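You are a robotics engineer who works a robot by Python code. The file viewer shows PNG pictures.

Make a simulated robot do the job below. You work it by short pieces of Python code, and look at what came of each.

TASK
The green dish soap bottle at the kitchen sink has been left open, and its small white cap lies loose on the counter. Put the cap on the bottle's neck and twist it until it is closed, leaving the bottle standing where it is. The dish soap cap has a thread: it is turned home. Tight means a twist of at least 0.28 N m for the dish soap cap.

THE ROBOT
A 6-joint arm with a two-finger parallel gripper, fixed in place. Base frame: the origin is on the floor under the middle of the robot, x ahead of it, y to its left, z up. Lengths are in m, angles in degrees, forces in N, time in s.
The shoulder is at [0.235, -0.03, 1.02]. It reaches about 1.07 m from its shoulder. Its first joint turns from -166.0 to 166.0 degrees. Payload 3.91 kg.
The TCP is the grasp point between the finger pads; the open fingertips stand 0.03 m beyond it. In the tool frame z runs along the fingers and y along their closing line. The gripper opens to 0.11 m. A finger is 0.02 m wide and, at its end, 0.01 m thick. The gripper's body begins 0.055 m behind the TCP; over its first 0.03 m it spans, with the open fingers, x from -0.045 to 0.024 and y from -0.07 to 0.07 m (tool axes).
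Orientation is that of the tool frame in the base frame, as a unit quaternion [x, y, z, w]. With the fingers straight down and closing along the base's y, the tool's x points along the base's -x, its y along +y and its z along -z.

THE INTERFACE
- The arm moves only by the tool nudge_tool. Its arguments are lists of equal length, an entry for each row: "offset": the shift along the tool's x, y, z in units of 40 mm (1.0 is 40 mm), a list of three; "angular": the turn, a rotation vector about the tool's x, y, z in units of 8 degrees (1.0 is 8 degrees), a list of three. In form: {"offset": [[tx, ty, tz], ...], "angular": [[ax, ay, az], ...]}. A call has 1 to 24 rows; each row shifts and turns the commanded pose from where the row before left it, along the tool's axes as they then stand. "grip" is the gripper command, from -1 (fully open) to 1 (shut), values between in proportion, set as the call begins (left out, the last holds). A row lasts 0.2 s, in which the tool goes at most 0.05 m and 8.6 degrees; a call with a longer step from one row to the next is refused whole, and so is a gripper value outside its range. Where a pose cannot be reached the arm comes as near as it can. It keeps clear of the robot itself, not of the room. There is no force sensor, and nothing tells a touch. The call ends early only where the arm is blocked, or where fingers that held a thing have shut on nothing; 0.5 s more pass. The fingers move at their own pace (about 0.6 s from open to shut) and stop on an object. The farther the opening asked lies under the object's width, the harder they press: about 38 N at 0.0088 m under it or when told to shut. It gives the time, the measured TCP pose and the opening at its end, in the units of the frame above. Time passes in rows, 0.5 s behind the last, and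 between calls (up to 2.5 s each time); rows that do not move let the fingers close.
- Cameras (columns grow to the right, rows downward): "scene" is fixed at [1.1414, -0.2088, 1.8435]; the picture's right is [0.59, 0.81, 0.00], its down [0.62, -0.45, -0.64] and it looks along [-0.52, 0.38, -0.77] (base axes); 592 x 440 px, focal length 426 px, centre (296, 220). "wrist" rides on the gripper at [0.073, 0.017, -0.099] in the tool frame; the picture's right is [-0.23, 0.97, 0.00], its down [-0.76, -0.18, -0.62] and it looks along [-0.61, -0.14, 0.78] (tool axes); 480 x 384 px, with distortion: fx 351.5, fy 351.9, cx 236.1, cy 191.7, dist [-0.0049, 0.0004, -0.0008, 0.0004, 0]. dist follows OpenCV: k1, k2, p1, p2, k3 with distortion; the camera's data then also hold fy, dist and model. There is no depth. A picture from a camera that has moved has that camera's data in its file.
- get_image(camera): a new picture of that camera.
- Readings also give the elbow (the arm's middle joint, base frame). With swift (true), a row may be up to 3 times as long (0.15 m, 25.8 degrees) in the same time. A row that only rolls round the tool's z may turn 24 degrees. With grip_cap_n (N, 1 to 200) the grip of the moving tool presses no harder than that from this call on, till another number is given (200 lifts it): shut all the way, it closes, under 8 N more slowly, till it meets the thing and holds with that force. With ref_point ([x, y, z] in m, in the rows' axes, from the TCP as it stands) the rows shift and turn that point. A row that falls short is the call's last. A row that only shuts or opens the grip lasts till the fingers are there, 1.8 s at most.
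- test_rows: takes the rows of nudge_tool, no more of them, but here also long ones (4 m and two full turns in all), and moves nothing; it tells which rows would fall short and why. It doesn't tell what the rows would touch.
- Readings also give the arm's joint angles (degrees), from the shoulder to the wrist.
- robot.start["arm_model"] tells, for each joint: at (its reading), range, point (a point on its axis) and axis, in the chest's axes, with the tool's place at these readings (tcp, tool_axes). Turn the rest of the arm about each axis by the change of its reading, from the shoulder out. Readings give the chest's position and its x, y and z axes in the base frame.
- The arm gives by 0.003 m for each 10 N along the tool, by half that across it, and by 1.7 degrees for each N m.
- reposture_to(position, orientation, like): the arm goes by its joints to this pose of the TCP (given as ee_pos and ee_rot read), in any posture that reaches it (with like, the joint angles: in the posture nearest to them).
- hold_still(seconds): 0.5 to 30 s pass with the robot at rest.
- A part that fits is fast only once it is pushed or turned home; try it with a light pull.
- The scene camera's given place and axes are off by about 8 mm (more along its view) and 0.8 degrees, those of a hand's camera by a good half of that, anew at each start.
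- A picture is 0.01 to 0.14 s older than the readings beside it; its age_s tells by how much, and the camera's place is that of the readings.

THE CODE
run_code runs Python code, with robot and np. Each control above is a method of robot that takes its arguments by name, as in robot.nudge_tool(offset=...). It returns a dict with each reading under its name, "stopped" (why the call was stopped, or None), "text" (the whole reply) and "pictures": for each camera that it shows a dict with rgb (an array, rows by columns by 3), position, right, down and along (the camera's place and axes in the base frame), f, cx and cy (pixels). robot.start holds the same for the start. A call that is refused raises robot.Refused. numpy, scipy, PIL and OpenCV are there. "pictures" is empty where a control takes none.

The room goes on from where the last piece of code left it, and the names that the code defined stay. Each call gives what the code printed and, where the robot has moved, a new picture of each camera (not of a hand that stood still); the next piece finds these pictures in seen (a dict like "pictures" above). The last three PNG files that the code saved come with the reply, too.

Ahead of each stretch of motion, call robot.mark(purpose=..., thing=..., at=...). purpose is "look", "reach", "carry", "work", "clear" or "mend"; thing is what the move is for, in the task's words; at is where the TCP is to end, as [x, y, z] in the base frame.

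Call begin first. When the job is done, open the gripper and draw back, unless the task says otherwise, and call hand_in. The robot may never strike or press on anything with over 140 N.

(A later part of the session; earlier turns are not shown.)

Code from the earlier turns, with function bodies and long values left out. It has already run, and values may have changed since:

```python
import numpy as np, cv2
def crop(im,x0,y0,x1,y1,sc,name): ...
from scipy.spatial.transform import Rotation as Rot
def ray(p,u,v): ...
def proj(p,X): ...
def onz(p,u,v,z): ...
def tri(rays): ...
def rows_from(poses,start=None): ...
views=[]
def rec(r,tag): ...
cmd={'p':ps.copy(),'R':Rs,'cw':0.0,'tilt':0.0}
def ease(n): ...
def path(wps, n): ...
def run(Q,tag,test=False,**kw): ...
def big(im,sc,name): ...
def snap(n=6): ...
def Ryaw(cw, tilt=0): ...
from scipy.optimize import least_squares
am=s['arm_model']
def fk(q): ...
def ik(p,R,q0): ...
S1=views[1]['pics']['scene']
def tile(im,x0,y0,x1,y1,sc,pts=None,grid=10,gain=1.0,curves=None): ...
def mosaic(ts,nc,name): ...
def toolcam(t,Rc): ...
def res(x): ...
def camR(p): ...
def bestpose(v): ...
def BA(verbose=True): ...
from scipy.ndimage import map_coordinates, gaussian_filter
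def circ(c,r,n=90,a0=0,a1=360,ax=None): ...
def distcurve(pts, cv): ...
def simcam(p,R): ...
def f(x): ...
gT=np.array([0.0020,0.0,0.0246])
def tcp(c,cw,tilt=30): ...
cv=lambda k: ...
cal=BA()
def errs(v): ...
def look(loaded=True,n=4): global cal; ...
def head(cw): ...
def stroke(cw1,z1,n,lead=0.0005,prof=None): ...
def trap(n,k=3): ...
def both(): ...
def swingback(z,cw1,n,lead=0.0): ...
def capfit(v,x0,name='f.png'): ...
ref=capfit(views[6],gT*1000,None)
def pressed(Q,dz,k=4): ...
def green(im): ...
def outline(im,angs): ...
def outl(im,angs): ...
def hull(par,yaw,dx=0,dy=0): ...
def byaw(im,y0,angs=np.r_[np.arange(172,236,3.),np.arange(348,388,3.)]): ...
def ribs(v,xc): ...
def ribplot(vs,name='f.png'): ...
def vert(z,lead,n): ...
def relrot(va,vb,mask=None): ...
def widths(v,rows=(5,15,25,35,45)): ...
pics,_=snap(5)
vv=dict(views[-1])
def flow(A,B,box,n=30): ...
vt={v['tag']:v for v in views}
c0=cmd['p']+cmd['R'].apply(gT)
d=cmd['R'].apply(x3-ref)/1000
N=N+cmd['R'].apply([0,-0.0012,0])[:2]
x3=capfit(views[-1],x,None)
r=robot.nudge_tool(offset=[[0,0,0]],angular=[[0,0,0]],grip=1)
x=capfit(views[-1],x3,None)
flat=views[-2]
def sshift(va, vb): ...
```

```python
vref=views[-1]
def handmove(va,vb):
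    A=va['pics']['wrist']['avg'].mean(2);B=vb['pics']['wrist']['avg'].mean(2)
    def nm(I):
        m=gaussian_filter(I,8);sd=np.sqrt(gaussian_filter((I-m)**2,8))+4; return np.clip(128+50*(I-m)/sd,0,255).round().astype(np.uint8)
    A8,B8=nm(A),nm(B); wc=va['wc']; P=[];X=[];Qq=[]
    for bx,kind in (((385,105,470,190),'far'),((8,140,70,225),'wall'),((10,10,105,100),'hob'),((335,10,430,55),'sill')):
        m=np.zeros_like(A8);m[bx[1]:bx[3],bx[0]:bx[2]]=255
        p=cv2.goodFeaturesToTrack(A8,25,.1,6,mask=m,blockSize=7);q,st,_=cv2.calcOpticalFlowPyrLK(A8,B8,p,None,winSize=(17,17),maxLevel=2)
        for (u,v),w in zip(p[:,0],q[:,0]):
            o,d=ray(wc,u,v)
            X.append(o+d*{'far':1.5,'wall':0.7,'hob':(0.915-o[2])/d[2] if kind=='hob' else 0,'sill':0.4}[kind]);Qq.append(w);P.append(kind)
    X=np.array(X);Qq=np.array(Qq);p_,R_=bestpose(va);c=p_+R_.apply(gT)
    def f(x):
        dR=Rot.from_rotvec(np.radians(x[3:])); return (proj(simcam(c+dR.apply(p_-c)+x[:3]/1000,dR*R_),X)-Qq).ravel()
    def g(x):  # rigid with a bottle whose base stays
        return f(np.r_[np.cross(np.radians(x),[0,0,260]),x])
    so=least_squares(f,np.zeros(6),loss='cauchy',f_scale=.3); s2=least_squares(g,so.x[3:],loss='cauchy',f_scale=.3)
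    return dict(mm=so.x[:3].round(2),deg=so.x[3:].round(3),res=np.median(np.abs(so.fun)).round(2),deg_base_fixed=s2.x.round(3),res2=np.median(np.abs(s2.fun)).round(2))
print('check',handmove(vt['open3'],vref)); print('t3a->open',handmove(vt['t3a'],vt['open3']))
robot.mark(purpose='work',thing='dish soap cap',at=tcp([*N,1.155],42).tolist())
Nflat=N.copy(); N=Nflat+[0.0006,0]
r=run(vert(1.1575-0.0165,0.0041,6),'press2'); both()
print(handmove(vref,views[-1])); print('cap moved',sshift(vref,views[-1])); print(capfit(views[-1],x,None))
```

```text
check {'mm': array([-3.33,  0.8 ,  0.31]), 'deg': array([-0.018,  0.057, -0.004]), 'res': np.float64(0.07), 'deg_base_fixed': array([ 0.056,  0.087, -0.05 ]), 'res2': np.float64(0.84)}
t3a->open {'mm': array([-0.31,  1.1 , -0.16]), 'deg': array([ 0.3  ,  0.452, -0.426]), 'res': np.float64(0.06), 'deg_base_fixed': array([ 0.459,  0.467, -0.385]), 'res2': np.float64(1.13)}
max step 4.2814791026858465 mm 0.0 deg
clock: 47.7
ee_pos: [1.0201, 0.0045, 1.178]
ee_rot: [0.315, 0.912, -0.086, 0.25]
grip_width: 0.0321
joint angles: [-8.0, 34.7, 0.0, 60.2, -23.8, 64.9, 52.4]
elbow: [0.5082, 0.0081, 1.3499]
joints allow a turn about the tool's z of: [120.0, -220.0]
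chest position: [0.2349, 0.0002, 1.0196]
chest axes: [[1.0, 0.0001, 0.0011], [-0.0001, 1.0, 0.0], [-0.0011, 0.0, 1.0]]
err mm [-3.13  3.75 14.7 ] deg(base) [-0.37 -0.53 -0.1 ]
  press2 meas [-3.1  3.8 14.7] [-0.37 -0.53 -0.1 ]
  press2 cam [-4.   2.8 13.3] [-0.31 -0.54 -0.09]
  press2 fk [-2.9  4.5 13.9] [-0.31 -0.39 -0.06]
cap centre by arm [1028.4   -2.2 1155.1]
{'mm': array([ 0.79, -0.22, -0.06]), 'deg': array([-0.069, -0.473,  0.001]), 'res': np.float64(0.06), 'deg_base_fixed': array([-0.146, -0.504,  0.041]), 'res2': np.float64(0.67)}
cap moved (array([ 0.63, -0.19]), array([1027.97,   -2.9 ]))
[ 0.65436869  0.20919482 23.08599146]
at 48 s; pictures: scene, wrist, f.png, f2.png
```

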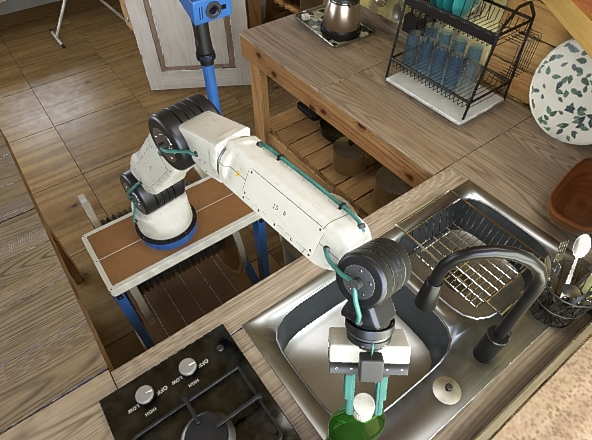

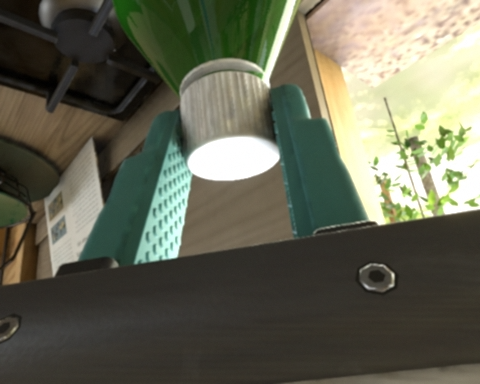

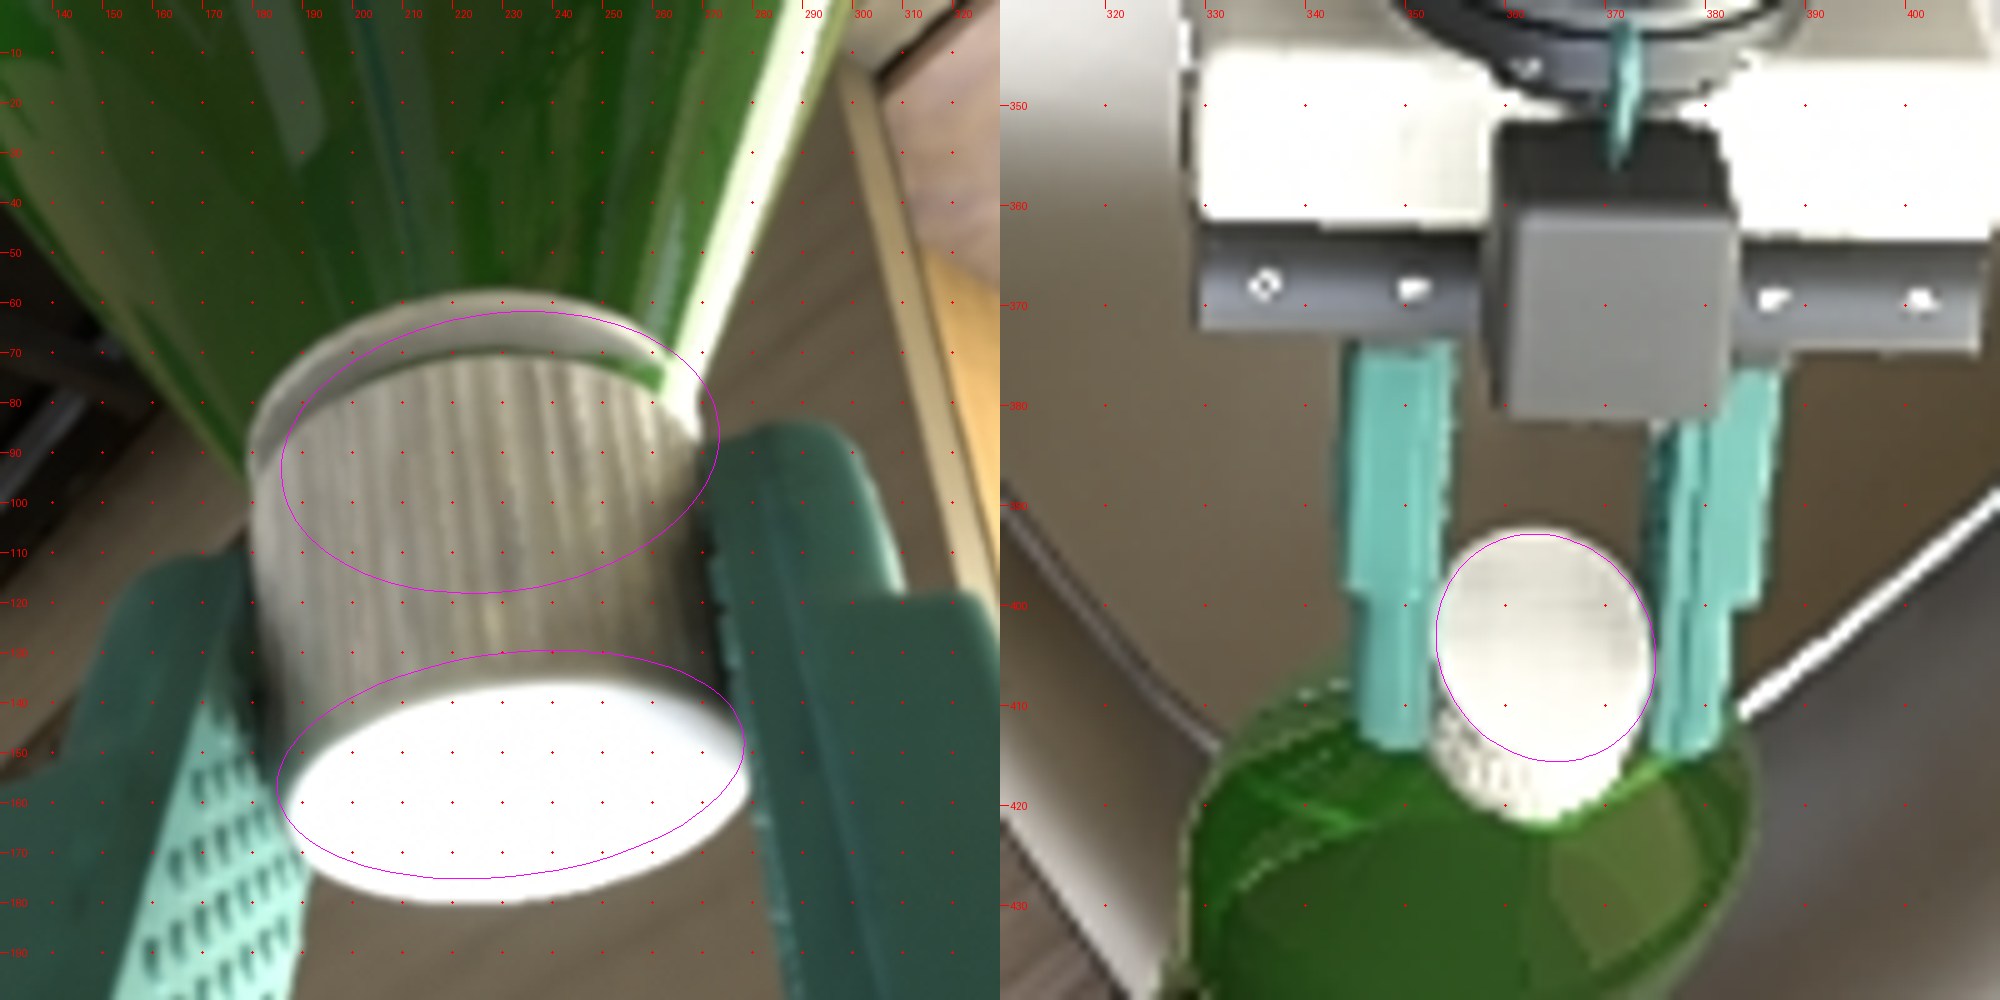

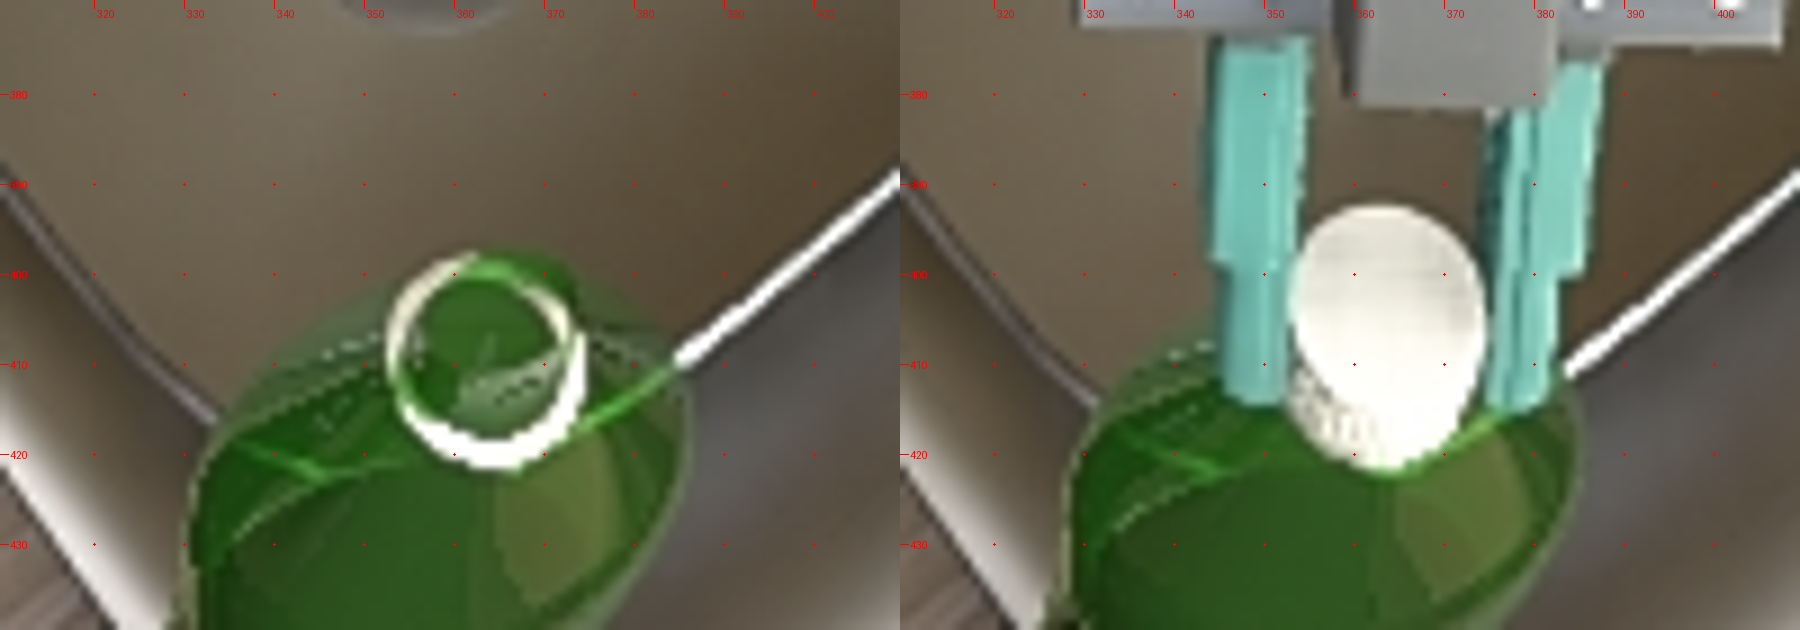

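```python
N=N+[-0.0012,0.0004]
zP=1.1575-0.0165
def twist(cws,lead=0.0041): return np.array([[*tcp(np.r_[N,zP]+lead*head(cw),cw),cw,30] for cw in cws])
r=run(twist([38,38.4,38.8,39.2,39.5]),'tw1'); both()
print(handmove(vref,views[-1])); print('cap moved',sshift(vref,views[-1])); print(capfit(views[-1],x,None))
AN2=np.r_[np.arange(172,222,2.),np.arange(350,388,2.)]
print('bottle',byaw(vref['pics']['scene']['avg'],7,AN2),byaw(views[-2]['pics']['scene']['avg'],7,AN2),byaw(views[-1]['pics']['scene']['avg'],7,AN2))
```

```text
max step 1.2649110640674373 mm 0.400000000000004 deg
clock: 49.2
ee_pos: [1.0204, 0.0045, 1.1779]
ee_rot: [0.326, 0.907, -0.087, 0.25]
grip_width: 0.0321
joint angles: [-8.1, 34.9, 0.0, 60.1, -24.4, 65.2, 54.1]
elbow: [0.5143, 0.0078, 1.3497]
joints allow a turn about the tool's z of: [110.0, -220.0]
chest position: [0.2351, 0.0002, 1.0195]
chest axes: [[1.0, 0.0001, 0.0009], [-0.0001, 1.0, -0.0001], [-0.0009, 0.0001, 1.0]]
err mm [-1.74  3.22 14.6 ] deg(base) [-0.22 -0.74  0.04]
  tw1 meas [-1.7  3.2 14.6] [-0.22 -0.74  0.04]
  tw1 cam [-2.7  2.5 14.8] [-0.38 -0.9  -0.04]
  tw1 fk [-1.6  3.4 12.5] [-0.3  -0.63  0.  ]
cap centre by arm [1028.6   -2.5 1155.1]
{'mm': array([ 1.55, -0.21, -0.32]), 'deg': array([-0.176, -0.885, -1.422]), 'res': np.float64(0.11), 'deg_base_fixed': array([-0.304, -0.935, -1.366]), 'res2': np.float64(1.44)}
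cap moved (array([ 0.87, -0.37]), array([1028.21,   -3.08]))
[ 0.61408773  0.22551519 23.21427435]
bottle (array([ 7.83, -2.63, -1.28]), np.float64(0.08)) (array([ 7.74, -2.13, -1.21]), np.float64(0.11)) (array([ 8.33, -1.89, -1.22]), np.float64(0.11))
at 49 s; pictures: scene, wrist, f.png, f2.png
```

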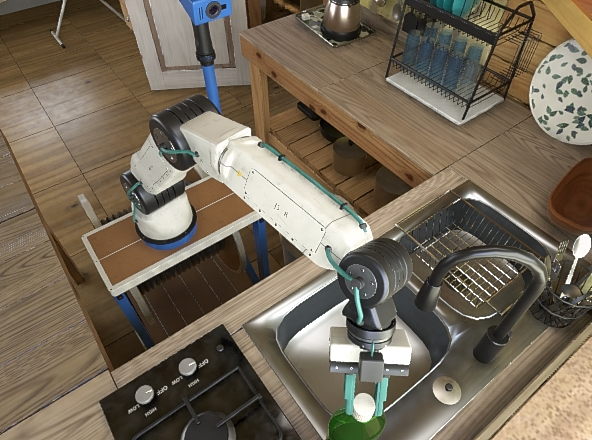

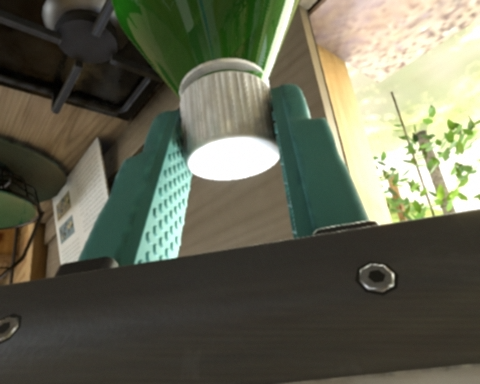

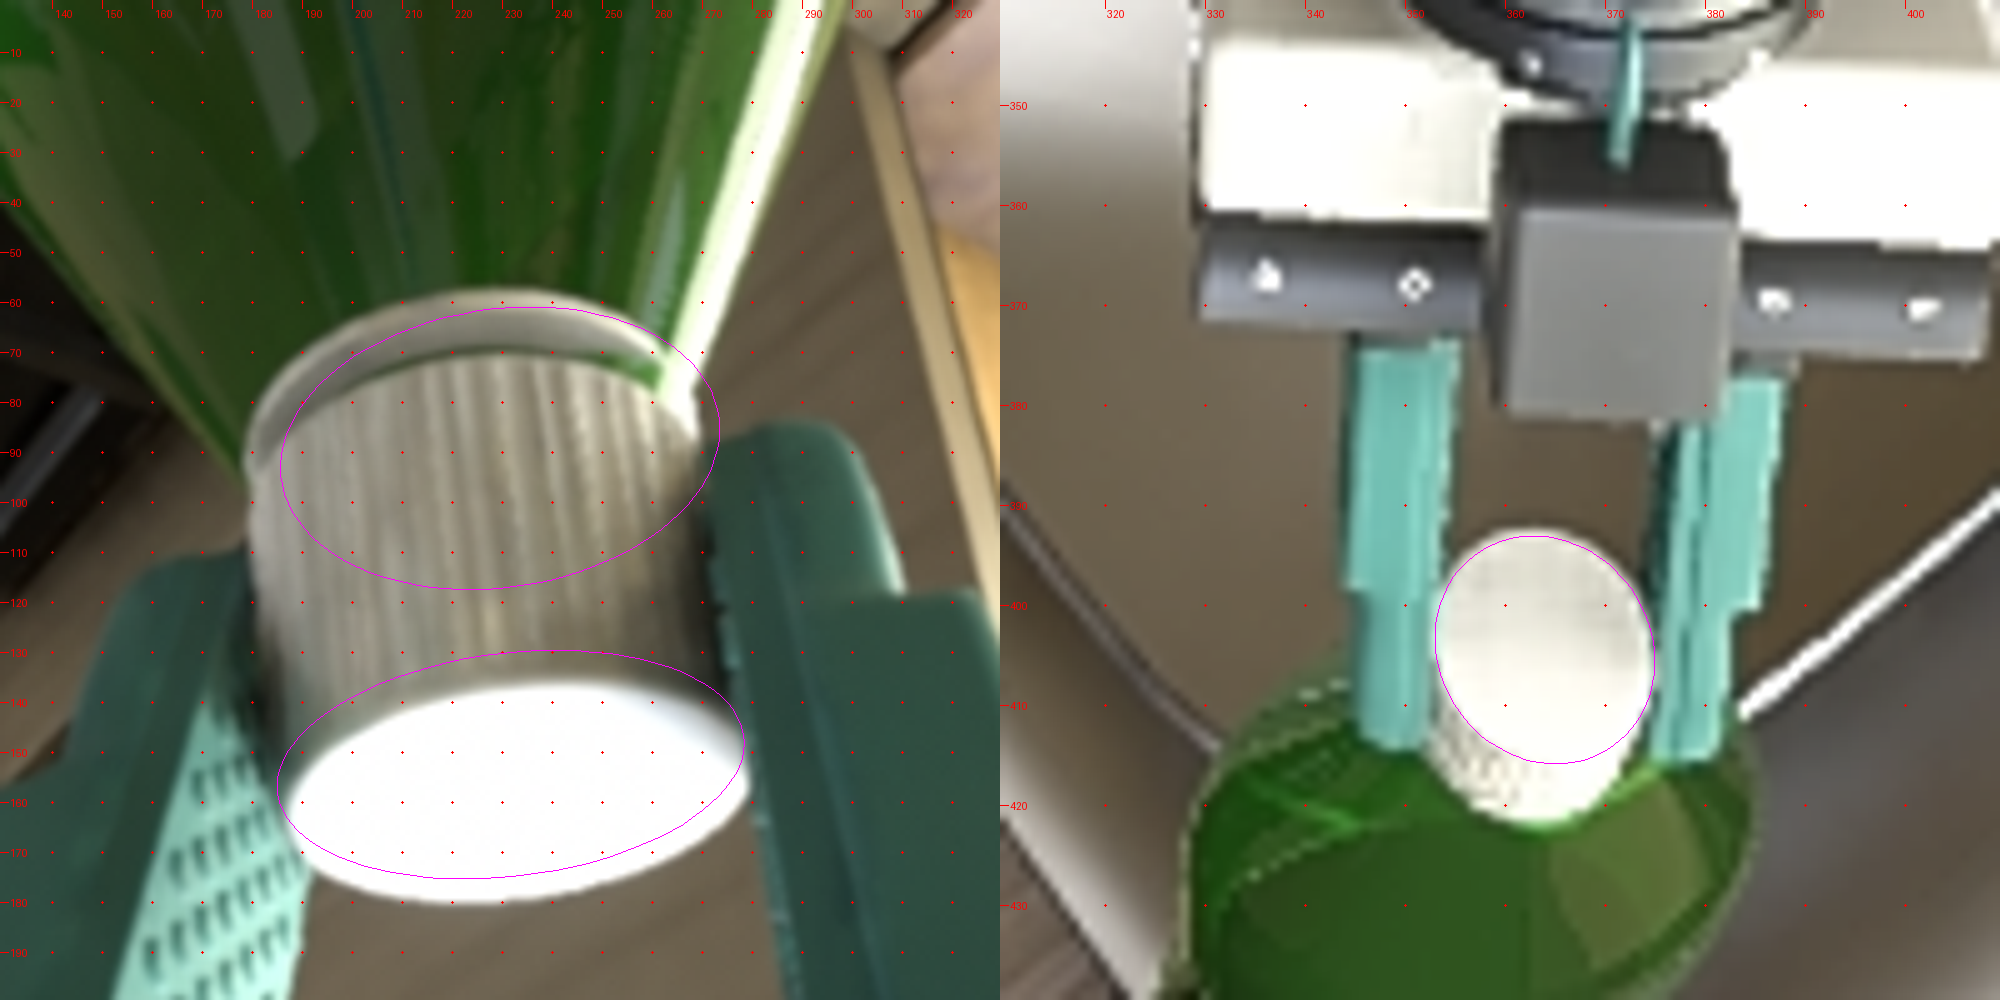

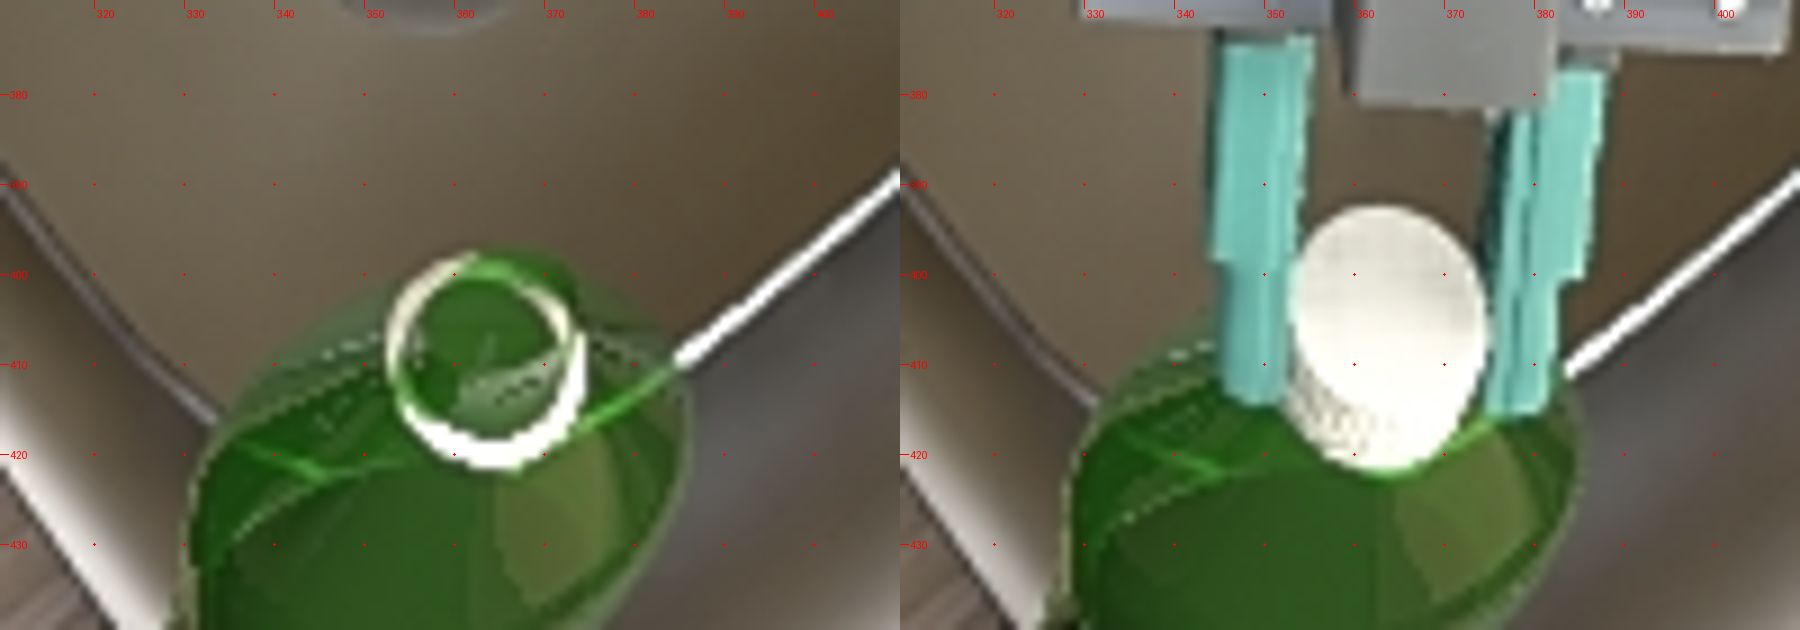

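```python
def report():
    print(handmove(vref,views[-1]),'commanded',cmd['cw']-38); print('cap moved',sshift(vref,views[-1])); print(capfit(views[-1],x,None))
    print('bottle',byaw(views[-1]['pics']['scene']['avg'],9,AN2))
r=run(twist([40.2,41.1,42,42.6,43]),'tw2'); both(); report()
ribplot([vref]+views[-3:],'f3.png')
```

```text
max step 0.1015972638211606 mm 0.900000000000005 deg
clock: 50.5
ee_pos: [1.0202, 0.0045, 1.1779]
ee_rot: [0.349, 0.898, -0.091, 0.251]
grip_width: 0.0321
joint angles: [-8.4, 35.3, 0.0, 59.5, -25.6, 66.3, 57.4]
elbow: [0.5133, 0.0129, 1.3445]
joints allow a turn about the tool's z of: [110.0, -230.0]
chest position: [0.2352, 0.0002, 1.0195]
chest axes: [[1.0, -0.0001, 0.0008], [0.0001, 1.0, -0.0001], [-0.0008, 0.0001, 1.0]]
err mm [-2.2   2.92 14.6 ] deg(base) [-0.16 -1.17  0.7 ]
  tw2 meas [-2.2  2.9 14.6] [-0.16 -1.17  0.7 ]
  tw2 cam [-3.   2.5 14.2] [-0.34 -1.29  0.7 ]
  tw2 fk [-2.1  2.9 12.8] [-0.4  -1.1   0.61]
cap centre by arm [1028.2   -2.9 1155.1]
{'mm': array([-5.77, -6.42, -2.01]), 'deg': array([ 0.04 ,  0.229, -0.604]), 'res': np.float64(6.1), 'deg_base_fixed': array([ 0.026,  0.422, -0.929]), 'res2': np.float64(8.1)} commanded 5.0
cap moved (array([ 0.39, -0.69]), array([1027.72,   -3.4 ]))
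[ 0.70821142  0.22528045 23.09511669]
bottle (array([10.93, -1.9 , -2.  ]), np.float64(0.07))
at 51 s; pictures: scene, wrist, f.png, f2.png, f3.png
```

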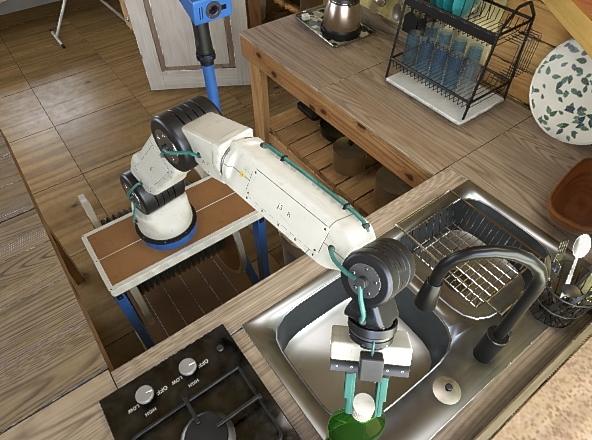

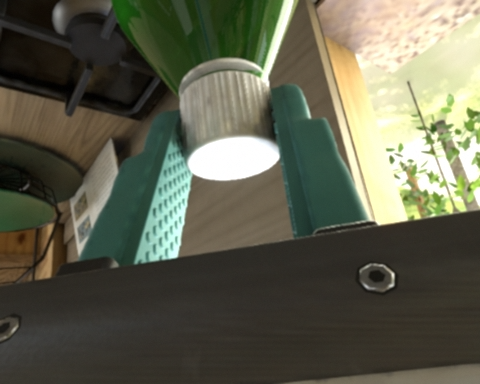

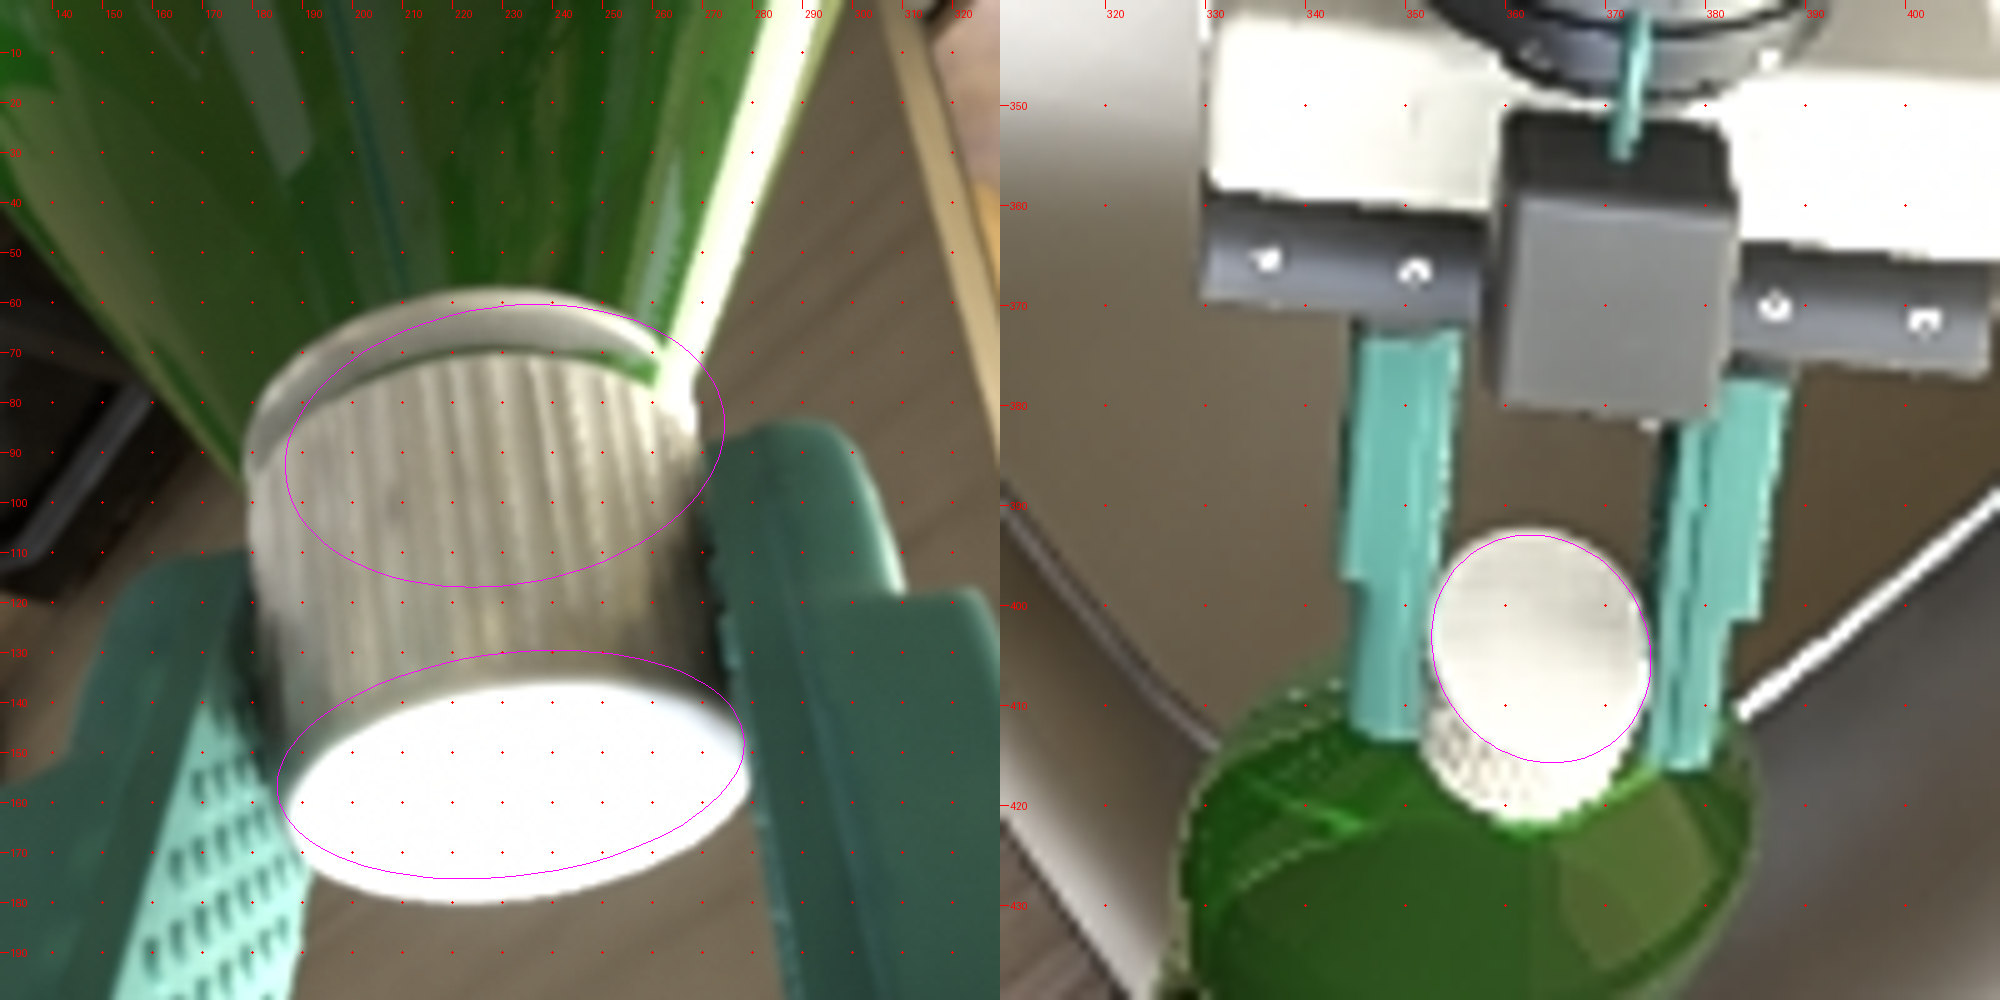

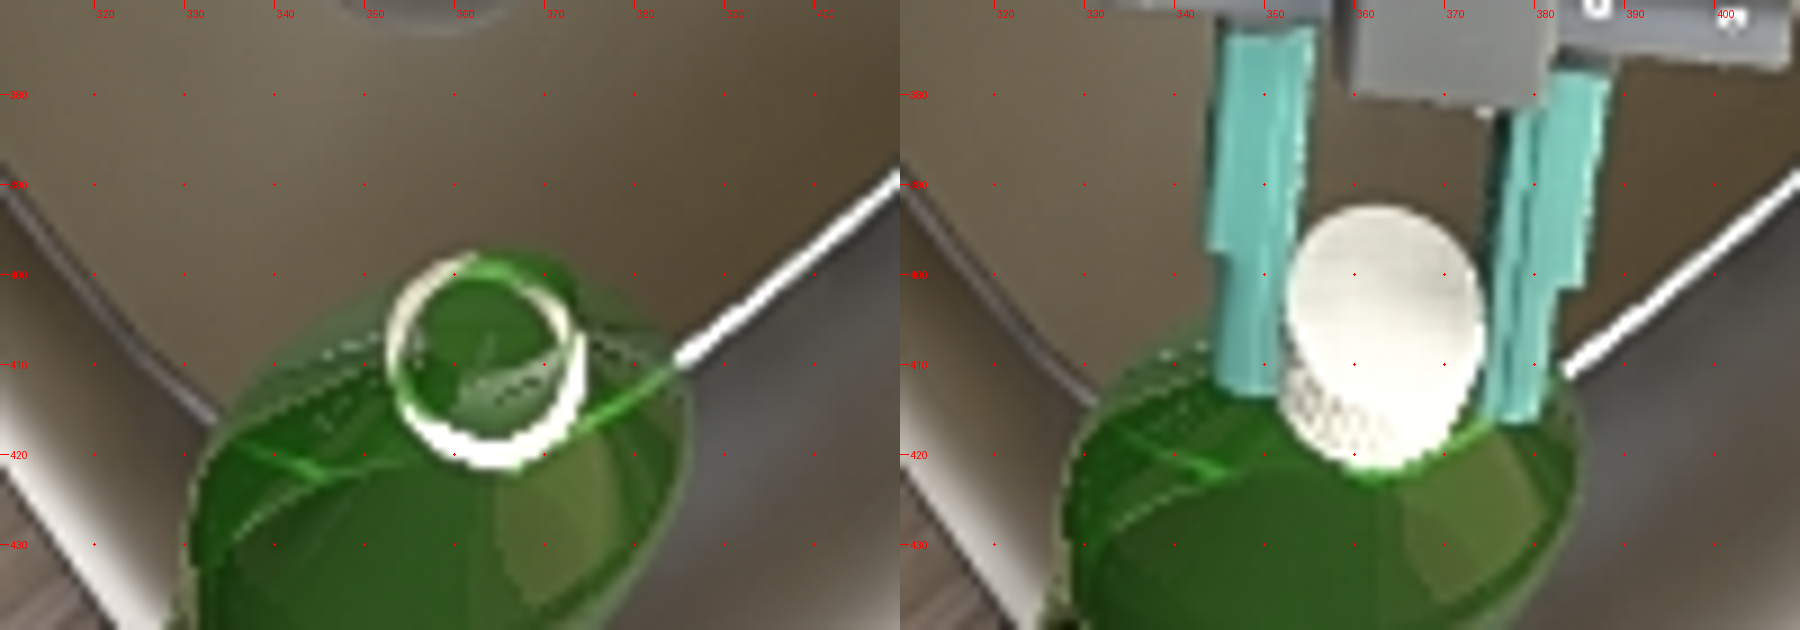

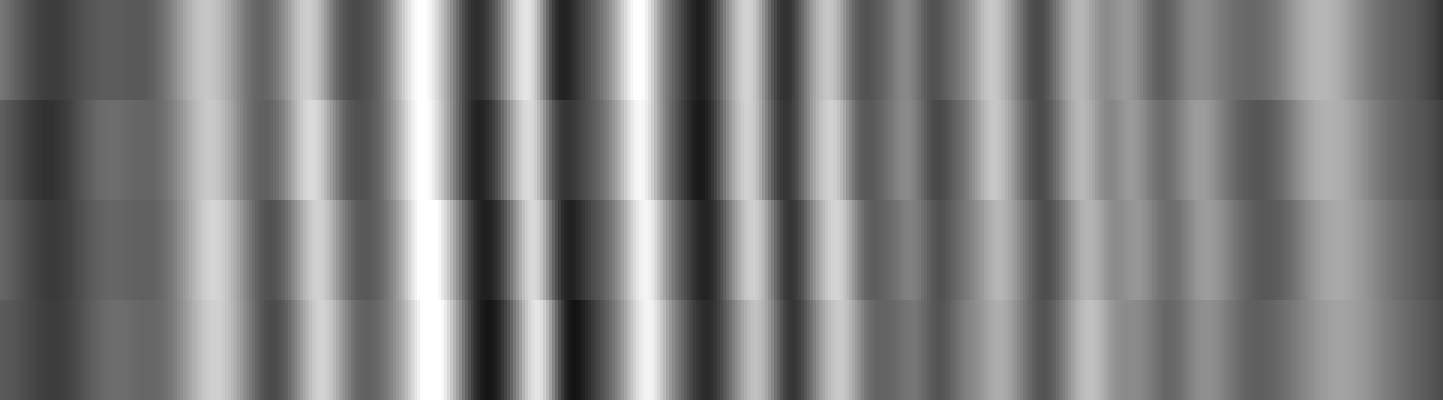

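```python
def axes(q):
    R=Rot.identity(); out=[]
    for i in range(7):
        ax=np.array(am['axis'][i])
        if np.linalg.norm(ax)<.5: continue
        out.append(R.apply(ax)); R=R*Rot.from_rotvec(ax/np.linalg.norm(ax)*np.radians(q[i]-am['at'][i]))
    return np.array(out)
for v in views[6:]:
    p_,R_=bestpose(v); qm,_=ik(p_,R_,v['q']); qc,_=ik(v['cp'],v['cR'],v['q']); qo,_=ik(p_,v['cR'],v['q'])
    A=axes(qm); pts=np.array(fk(qm)[2])[[0,1,3,4,5,6]]; c=p_+R_.apply(gT)
    tau=(np.cross(c-pts,[0,0,1])*A).sum(1)
    e=np.degrees((R_*v['cR'].inv()).as_rotvec()); dp=(p_-v['cp'])*1000
    print(f"{v['tag']:9s}",'dq',(qm-qc)[[0,1,3,4,5,6]].round(2),'dq_rot',(qm-qo)[[4,5,6]].round(2),'lever',tau[1:].round(3),'tool dp',R_.inv().apply(dp).round(1),'tool dr',R_.inv().apply(e).round(2))
print(A.round(2))
```

```text
carry1    dq [ 0.06 -0.03  0.3   0.24 -0.21 -0.16] dq_rot [ 0.22 -0.01 -0.04] lever [-0.703 -0.47   0.107 -0.031  0.   ] tool dp [0.9 0.  1.3] tool dr [-0.06 -0.19  0.08]
hover     dq [ 0.02  0.43 -0.7  -0.02  0.31  0.3 ] dq_rot [-0.02  0.13  0.23] lever [-0.789 -0.441  0.109 -0.029  0.   ] tool dp [ 0.4 -1.2  0.6] tool dr [-0.06  0.04  0.18]
down1     dq [ 0.03  0.21 -0.21 -0.02  0.1   0.23] dq_rot [-0.02  0.16  0.3 ] lever [-0.788 -0.447  0.11  -0.026  0.   ] tool dp [ 0.9 -0.7  1. ] tool dr [-0.08  0.04  0.25]
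down2     dq [ 0.1  -0.25  0.15  0.11 -0.01  0.08] dq_rot [ 0.11 -0.27  0.02] lever [-0.786 -0.451  0.111 -0.024  0.   ] tool dp [-0.3  0.6 -2.7] tool dr [ 0.12 -0.13  0.12]
t1a       dq [ 0.01 -0.   -0.33 -0.12  0.17  0.06] dq_rot [-0.07 -0.22 -0.08] lever [-0.792 -0.506  0.085 -0.066  0.   ] tool dp [-1.2 -0.6 -2.3] tool dr [ 0.16 -0.03 -0.1 ]
t1b       dq [-0.18 -0.03 -0.23 -0.29  0.07 -0.22] dq_rot [-0.28 -0.48 -0.04] lever [-0.788 -0.44  -0.113 -0.019  0.   ] tool dp [-0.1  0.6 -3. ] tool dr [-0.19 -0.31 -0.24]
back1     dq [-0.17 -0.33  0.88 -0.28 -0.68  0.01] dq_rot [-0.28 -0.15  0.18] lever [-0.788 -0.446  0.11  -0.022  0.   ] tool dp [0.1 0.6 3. ] tool dr [0.16 0.25 0.13]
adj       dq [-0.1  -0.22  0.57 -0.23 -0.44  0.05] dq_rot [-0.23 -0.13  0.18] lever [-0.789 -0.445  0.11  -0.022  0.   ] tool dp [0.3 0.3 1.6] tool dr [0.13 0.2  0.14]
shut2     dq [-0.12 -0.22  0.65 -0.3  -0.61  0.08] dq_rot [-0.3  -0.27  0.21] lever [-0.789 -0.446  0.11  -0.022  0.   ] tool dp [ 0.5 -0.1  2.4] tool dr [0.22 0.26 0.18]
t2a       dq [-0.2  -0.32  0.15 -0.58  0.14  0.45] dq_rot [-0.58 -0.13  0.43] lever [-0.794 -0.534 -0.05  -0.097 -0.   ] tool dp [ 0.   0.2 -3.7] tool dr [ 0.33 -0.28 -0.01]
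t2b       dq [-0.33 -0.24 -0.1  -0.4   0.46 -0.17] dq_rot [-0.37 -0.05 -0.16] lever [-0.787 -0.438 -0.113 -0.017  0.   ] tool dp [ 0.6 -1.2 -5.8] tool dr [ 0.05 -0.36 -0.27]
unload    dq [-0.12 -0.22  0.82 -0.23 -0.26  0.27] dq_rot [-0.23  0.32 -0.14] lever [-0.787 -0.437 -0.113 -0.016 -0.   ] tool dp [ 2.3 -0.7  1.8] tool dr [ 0.22 -0.2  -0.12]
turnback  dq [-0.29  0.03  0.2  -0.49 -0.1   0.59] dq_rot [-0.34  0.1   0.29] lever [-0.796 -0.539 -0.037 -0.104 -0.   ] tool dp [1.7 2.4 1.1] tool dr [ 0.26 -0.03  0.03]
press     dq [-0.34 -0.73 -0.24 -0.38  0.78  0.44] dq_rot [-0.38 -0.38  0.38] lever [-0.796 -0.54  -0.037 -0.105  0.   ] tool dp [ -2.    2.  -11.8] tool dr [ 0.15 -0.33  0.07]
t3a       dq [-0.18 -0.69 -0.24 -0.37  0.54 -0.32] dq_rot [-0.57 -0.61  0.13] lever [-0.793 -0.512 -0.082 -0.071  0.   ] tool dp [ -3.6  -1.2 -11.2] tool dr [-0.03 -0.58 -0.3 ]
unload2   dq [-0.17 -0.24  0.67 -0.33 -0.29  0.41] dq_rot [-0.21  0.04  0.11] lever [-0.791 -0.511 -0.082 -0.07   0.   ] tool dp [2.7 0.  0.5] tool dr [ 0.14 -0.12 -0.02]
open3     dq [-0.11 -0.03  0.39 -0.31 -0.18  0.31] dq_rot [-0.22  0.15  0.1 ] lever [-0.792 -0.51  -0.082 -0.069  0.   ] tool dp [1.9 0.2 1.7] tool dr [ 0.2  -0.08 -0.04]
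adj3      dq [-0.24 -0.    0.29 -0.35 -0.07  0.42] dq_rot [-0.23  0.14  0.11] lever [-0.789 -0.51  -0.082 -0.069  0.   ] tool dp [2.6 1.3 0.8] tool dr [ 0.2  -0.09 -0.03]
adj4      dq [-0.19  0.02  0.3  -0.32 -0.11  0.44] dq_rot [-0.21  0.16  0.15] lever [-0.789 -0.51  -0.082 -0.069  0.   ] tool dp [2.4 1.  1.4] tool dr [ 0.2  -0.07  0.02]
shut3     dq [-0.15 -0.    0.26 -0.29 -0.01  0.32] dq_rot [-0.2   0.23  0.09] lever [-0.789 -0.51  -0.082 -0.069 -0.   ] tool dp [2.  0.5 1. ] tool dr [ 0.24 -0.04 -0.03]
press2    dq [-0.44 -0.71 -0.54 -0.43  0.97  0.2 ] dq_rot [-0.61 -0.57  0.54] lever [-0.79  -0.512 -0.083 -0.07   0.   ] tool dp [ -2.9   0.8 -14.5] tool dr [ 0.01 -0.59  0.09]
tw1       dq [-0.36 -0.66 -0.58 -0.44  0.64  0.16] dq_rot [-0.66 -0.99  0.65] lever [-0.79  -0.511 -0.085 -0.069  0.   ] tool dp [ -4.2   1.1 -13.8] tool dr [-0.21 -0.78  0.12]
tw2       dq [-0.3  -1.13  0.29 -0.42 -0.41 -0.19] dq_rot [-0.64 -1.98  0.32] lever [-0.789 -0.507 -0.089 -0.065  0.   ] tool dp [ -4.    0.5 -13.8] tool dr [-0.84 -1.07 -0.29]
[[ 0.    0.   -1.  ]
 [-0.15  0.99  0.  ]
 [-0.15  0.99  0.  ]
 [ 0.99  0.15 -0.08]
 [-0.17  0.89 -0.43]
 [ 0.39 -0.34 -0.86]]
at 51 s; pictures: none, as the robot has not moved
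```

```python
vt={v['tag']:v for v in views}
def ecc(va,vb,box,cam='wrist'):
    A=va['pics'][cam]['avg'][box[1]:box[3],box[0]:box[2],1].astype(np.float32);B=vb['pics'][cam]['avg'][...,1].astype(np.float32)
    W=np.array([[1,0,box[0]],[0,1,box[1]]],np.float32)
    cc,W=cv2.findTransformECC(A,B,W,cv2.MOTION_TRANSLATION,(3,100,1e-6),None,1)
    return (W[:,2]-box[:2]).round(2).tolist(),round(cc,3)
for k in ('press2','tw1','tw2'):
    print(k,'left pad',ecc(vref,vt[k],(165,165,183,215)),'right finger',ecc(vref,vt[k],(280,140,305,200)),'screw',ecc(vref,vt[k],(355,260,400,296)),'ribs',ecc(vref,vt[k],(205,85,255,125)))
for tilt in (0,3,4,5,6,8):
    R=Ryaw(0,tilt); q,e=ik(np.array([1.0275,-0.003,1.157])-R.apply([0,0,0.021]),R,[0,50,0,30,0,90,0]); print(tilt,q.round(1),round(e,2))
mosaic([tile(vt[k]['pics']['scene']['rgb'],315,400,355,440,12,gain=1.6) for k in ('shut3','press2','tw1','tw2')],4,'f.png')
```

```text
press2 left pad ([-0.04, 0.03], 0.997) right finger ([0.04, -0.07], 0.992) screw ([0.02, 0.01], 0.999) ribs ([-0.03, 0.58], 0.953)
tw1 left pad ([-0.0, -0.0], 0.994) right finger ([-0.16, 0.0], 0.983) screw ([0.03, 0.0], 0.998) ribs ([-0.03, 2.22], 0.928)
tw2 left pad ([-0.0, 0.0], 0.993) right finger ([-0.19, -0.01], 0.947) screw ([0.05, -0.02], 0.99) ribs ([0.0, 4.42], 0.9)
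0 [ -1.9  59.8   0.   11.    0.  108.    1.9] 6.39
3 [ -1.9  55.6   0.   19.   -0.1 102.4   1.9] 0.0
4 [-2.  52.8  0.  24.3 -0.1 98.9  1.9] 0.0
5 [-2.  50.9  0.  28.  -0.2 96.1  1.9] 0.0
6 [-2.  49.3  0.  31.  -0.2 93.7  2. ] 0.0
8 [-2.  46.6  0.  36.1 -0.3 89.3  2. ] 0.0
at 51 s; pictures: f.png
```

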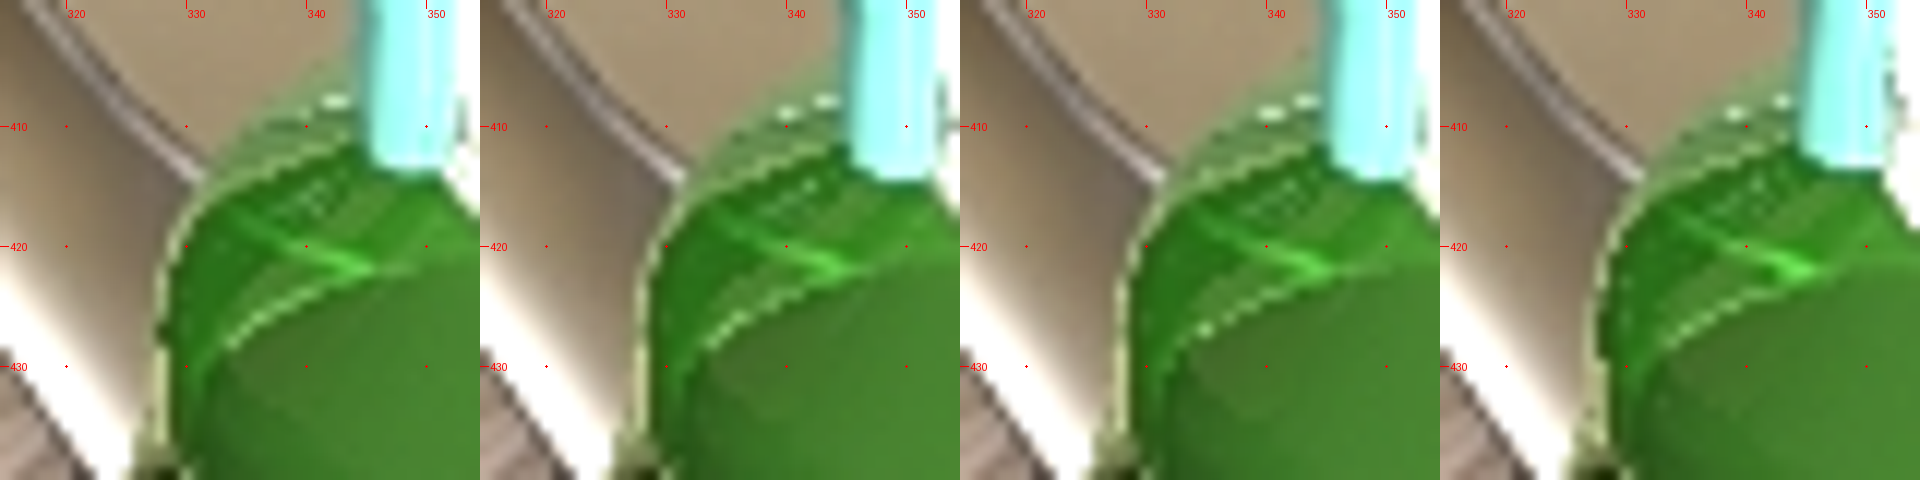

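```python
robot.mark(purpose='mend',thing='dish soap bottle',at=tcp([*Nflat,1.156],25).tolist())
N=Nflat+[0.0003,-0.0005]
r=run(vert(1.1578,0.0,5),'unload3'); look()
print('bottle',byaw(views[-1]['pics']['scene']['avg'],9,AN2),'cap',sshift(vref,views[-1]))
ribplot([vref]+views[-4:],'f3.png')
r=run(stroke(25,1.1580,4,lead=0.0,prof=trap(4,1)),'turnback2'); look()
r=robot.nudge_tool(offset=[[0,0,0]],angular=[[0,0,0]],grip=0.15); print(r['text']); rec(r,'open4'); both()
x3=capfit(views[-1],x,None); print('now',x3,'base offset',cmd['R'].apply(x3-ref)); print('bottle',byaw(views[-1]['pics']['scene']['avg'],-5,AN2),'cap',sshift(vref,views[-1]))
```

```text
max step 5.264541991600976 mm 0.0 deg
clock: 51.8
ee_pos: [1.0203, 0.0044, 1.178]
ee_rot: [0.355, 0.897, -0.095, 0.247]
grip_width: 0.0321
joint angles: [-8.4, 35.5, 0.0, 58.8, -25.4, 67.3, 57.6]
elbow: [0.5163, 0.0087, 1.3474]
joints allow a turn about the tool's z of: [110.0, -230.0]
chest position: [0.2339, 0.0004, 1.0198]
chest axes: [[1.0, -0.0001, -0.0001], [0.0001, 1.0, 0.0], [0.0001, 0.0, 1.0]]
err mm [-0.    0.93 -2.1 ] deg(base) [-0.26 -0.69 -0.11]
  unload3 meas [-0.   0.9 -2.1] [-0.26 -0.69 -0.11]
  unload3 cam [-0.6 -0.7 -2.4] [-0.3  -0.83 -0.01]
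  unload3 fk [-0.8  0.9 -1.9] [-0.22 -0.75 -0.01]
cap centre by arm [1027.9   -3.5 1155.8]
bottle (array([11.25, -2.56, -2.13]), np.float64(0.11)) cap (array([ 0.18, -1.15]), array([1027.52,   -3.86]))
max step 1.1081745704433568 mm 6.000000000000008 deg
clock: 52.9
ee_pos: [1.018, 0.0023, 1.1786]
ee_rot: [0.209, 0.942, -0.055, 0.256]
grip_width: 0.0321
joint angles: [-6.2, 31.7, 0.0, 64.9, -17.7, 58.1, 37.3]
elbow: [0.4926, -0.0023, 1.3632]
joints allow a turn about the tool's z of: [130.0, -210.0]
chest position: [0.2339, 0.0004, 1.0198]
chest axes: [[1.0, 0.0001, -0.0001], [-0.0001, 1.0, 0.0], [0.0001, 0.0, 1.0]]
err mm [-0.45  1.57 -1.7 ] deg(base) [ 0.02 -0.41  0.03]
  turnback2 meas [-0.5  1.6 -1.7] [ 0.02 -0.41  0.03]
  turnback2 cam [-0.7  0.6 -1.7] [ 0.06 -0.28 -0.06]
  turnback2 fk [-1.   1.5 -2.3] [ 0.1  -0.29 -0.02]
cap centre by arm [1027.4   -2.5 1156.2]
clock: 53.7
ee_pos: [1.0178, 0.0038, 1.1788]
ee_rot: [0.208, 0.943, -0.06, 0.254]
grip_width: 0.0472
joint angles: [-6.4, 31.8, 0.0, 64.8, -18.0, 58.5, 37.4]
elbow: [0.4956, 0.0007, 1.3631]
joints allow a turn about the tool's z of: [130.0, -210.0]
chest position: [0.2339, 0.0004, 1.0198]
chest axes: [[1.0, 0.0, -0.0001], [0.0, 1.0, 0.0], [0.0001, 0.0, 1.0]]
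  open4 meas [-0.7  3.1 -1.5] [-0.49 -0.04  0.01]
  open4 cam [-1.6  2.  -2. ] [-0.21 -0.14 -0.03]
  open4 fk [-1.7  3.1 -3. ] [-0.21  0.03  0.01]
cap centre by arm [1026.7   -1.1 1155.8]
now [ 2.01651366 -2.06280079 21.91298818] base offset [-2.16031696 -1.40047493  1.69777291]
bottle (array([-6.44, -5.05, -2.76]), np.float64(0.1)) cap (array([-2.64, -1.25]), array([1024.7 ,   -3.96]))
at 54 s; pictures: scene, wrist, f3.png, f.png, f2.png
```

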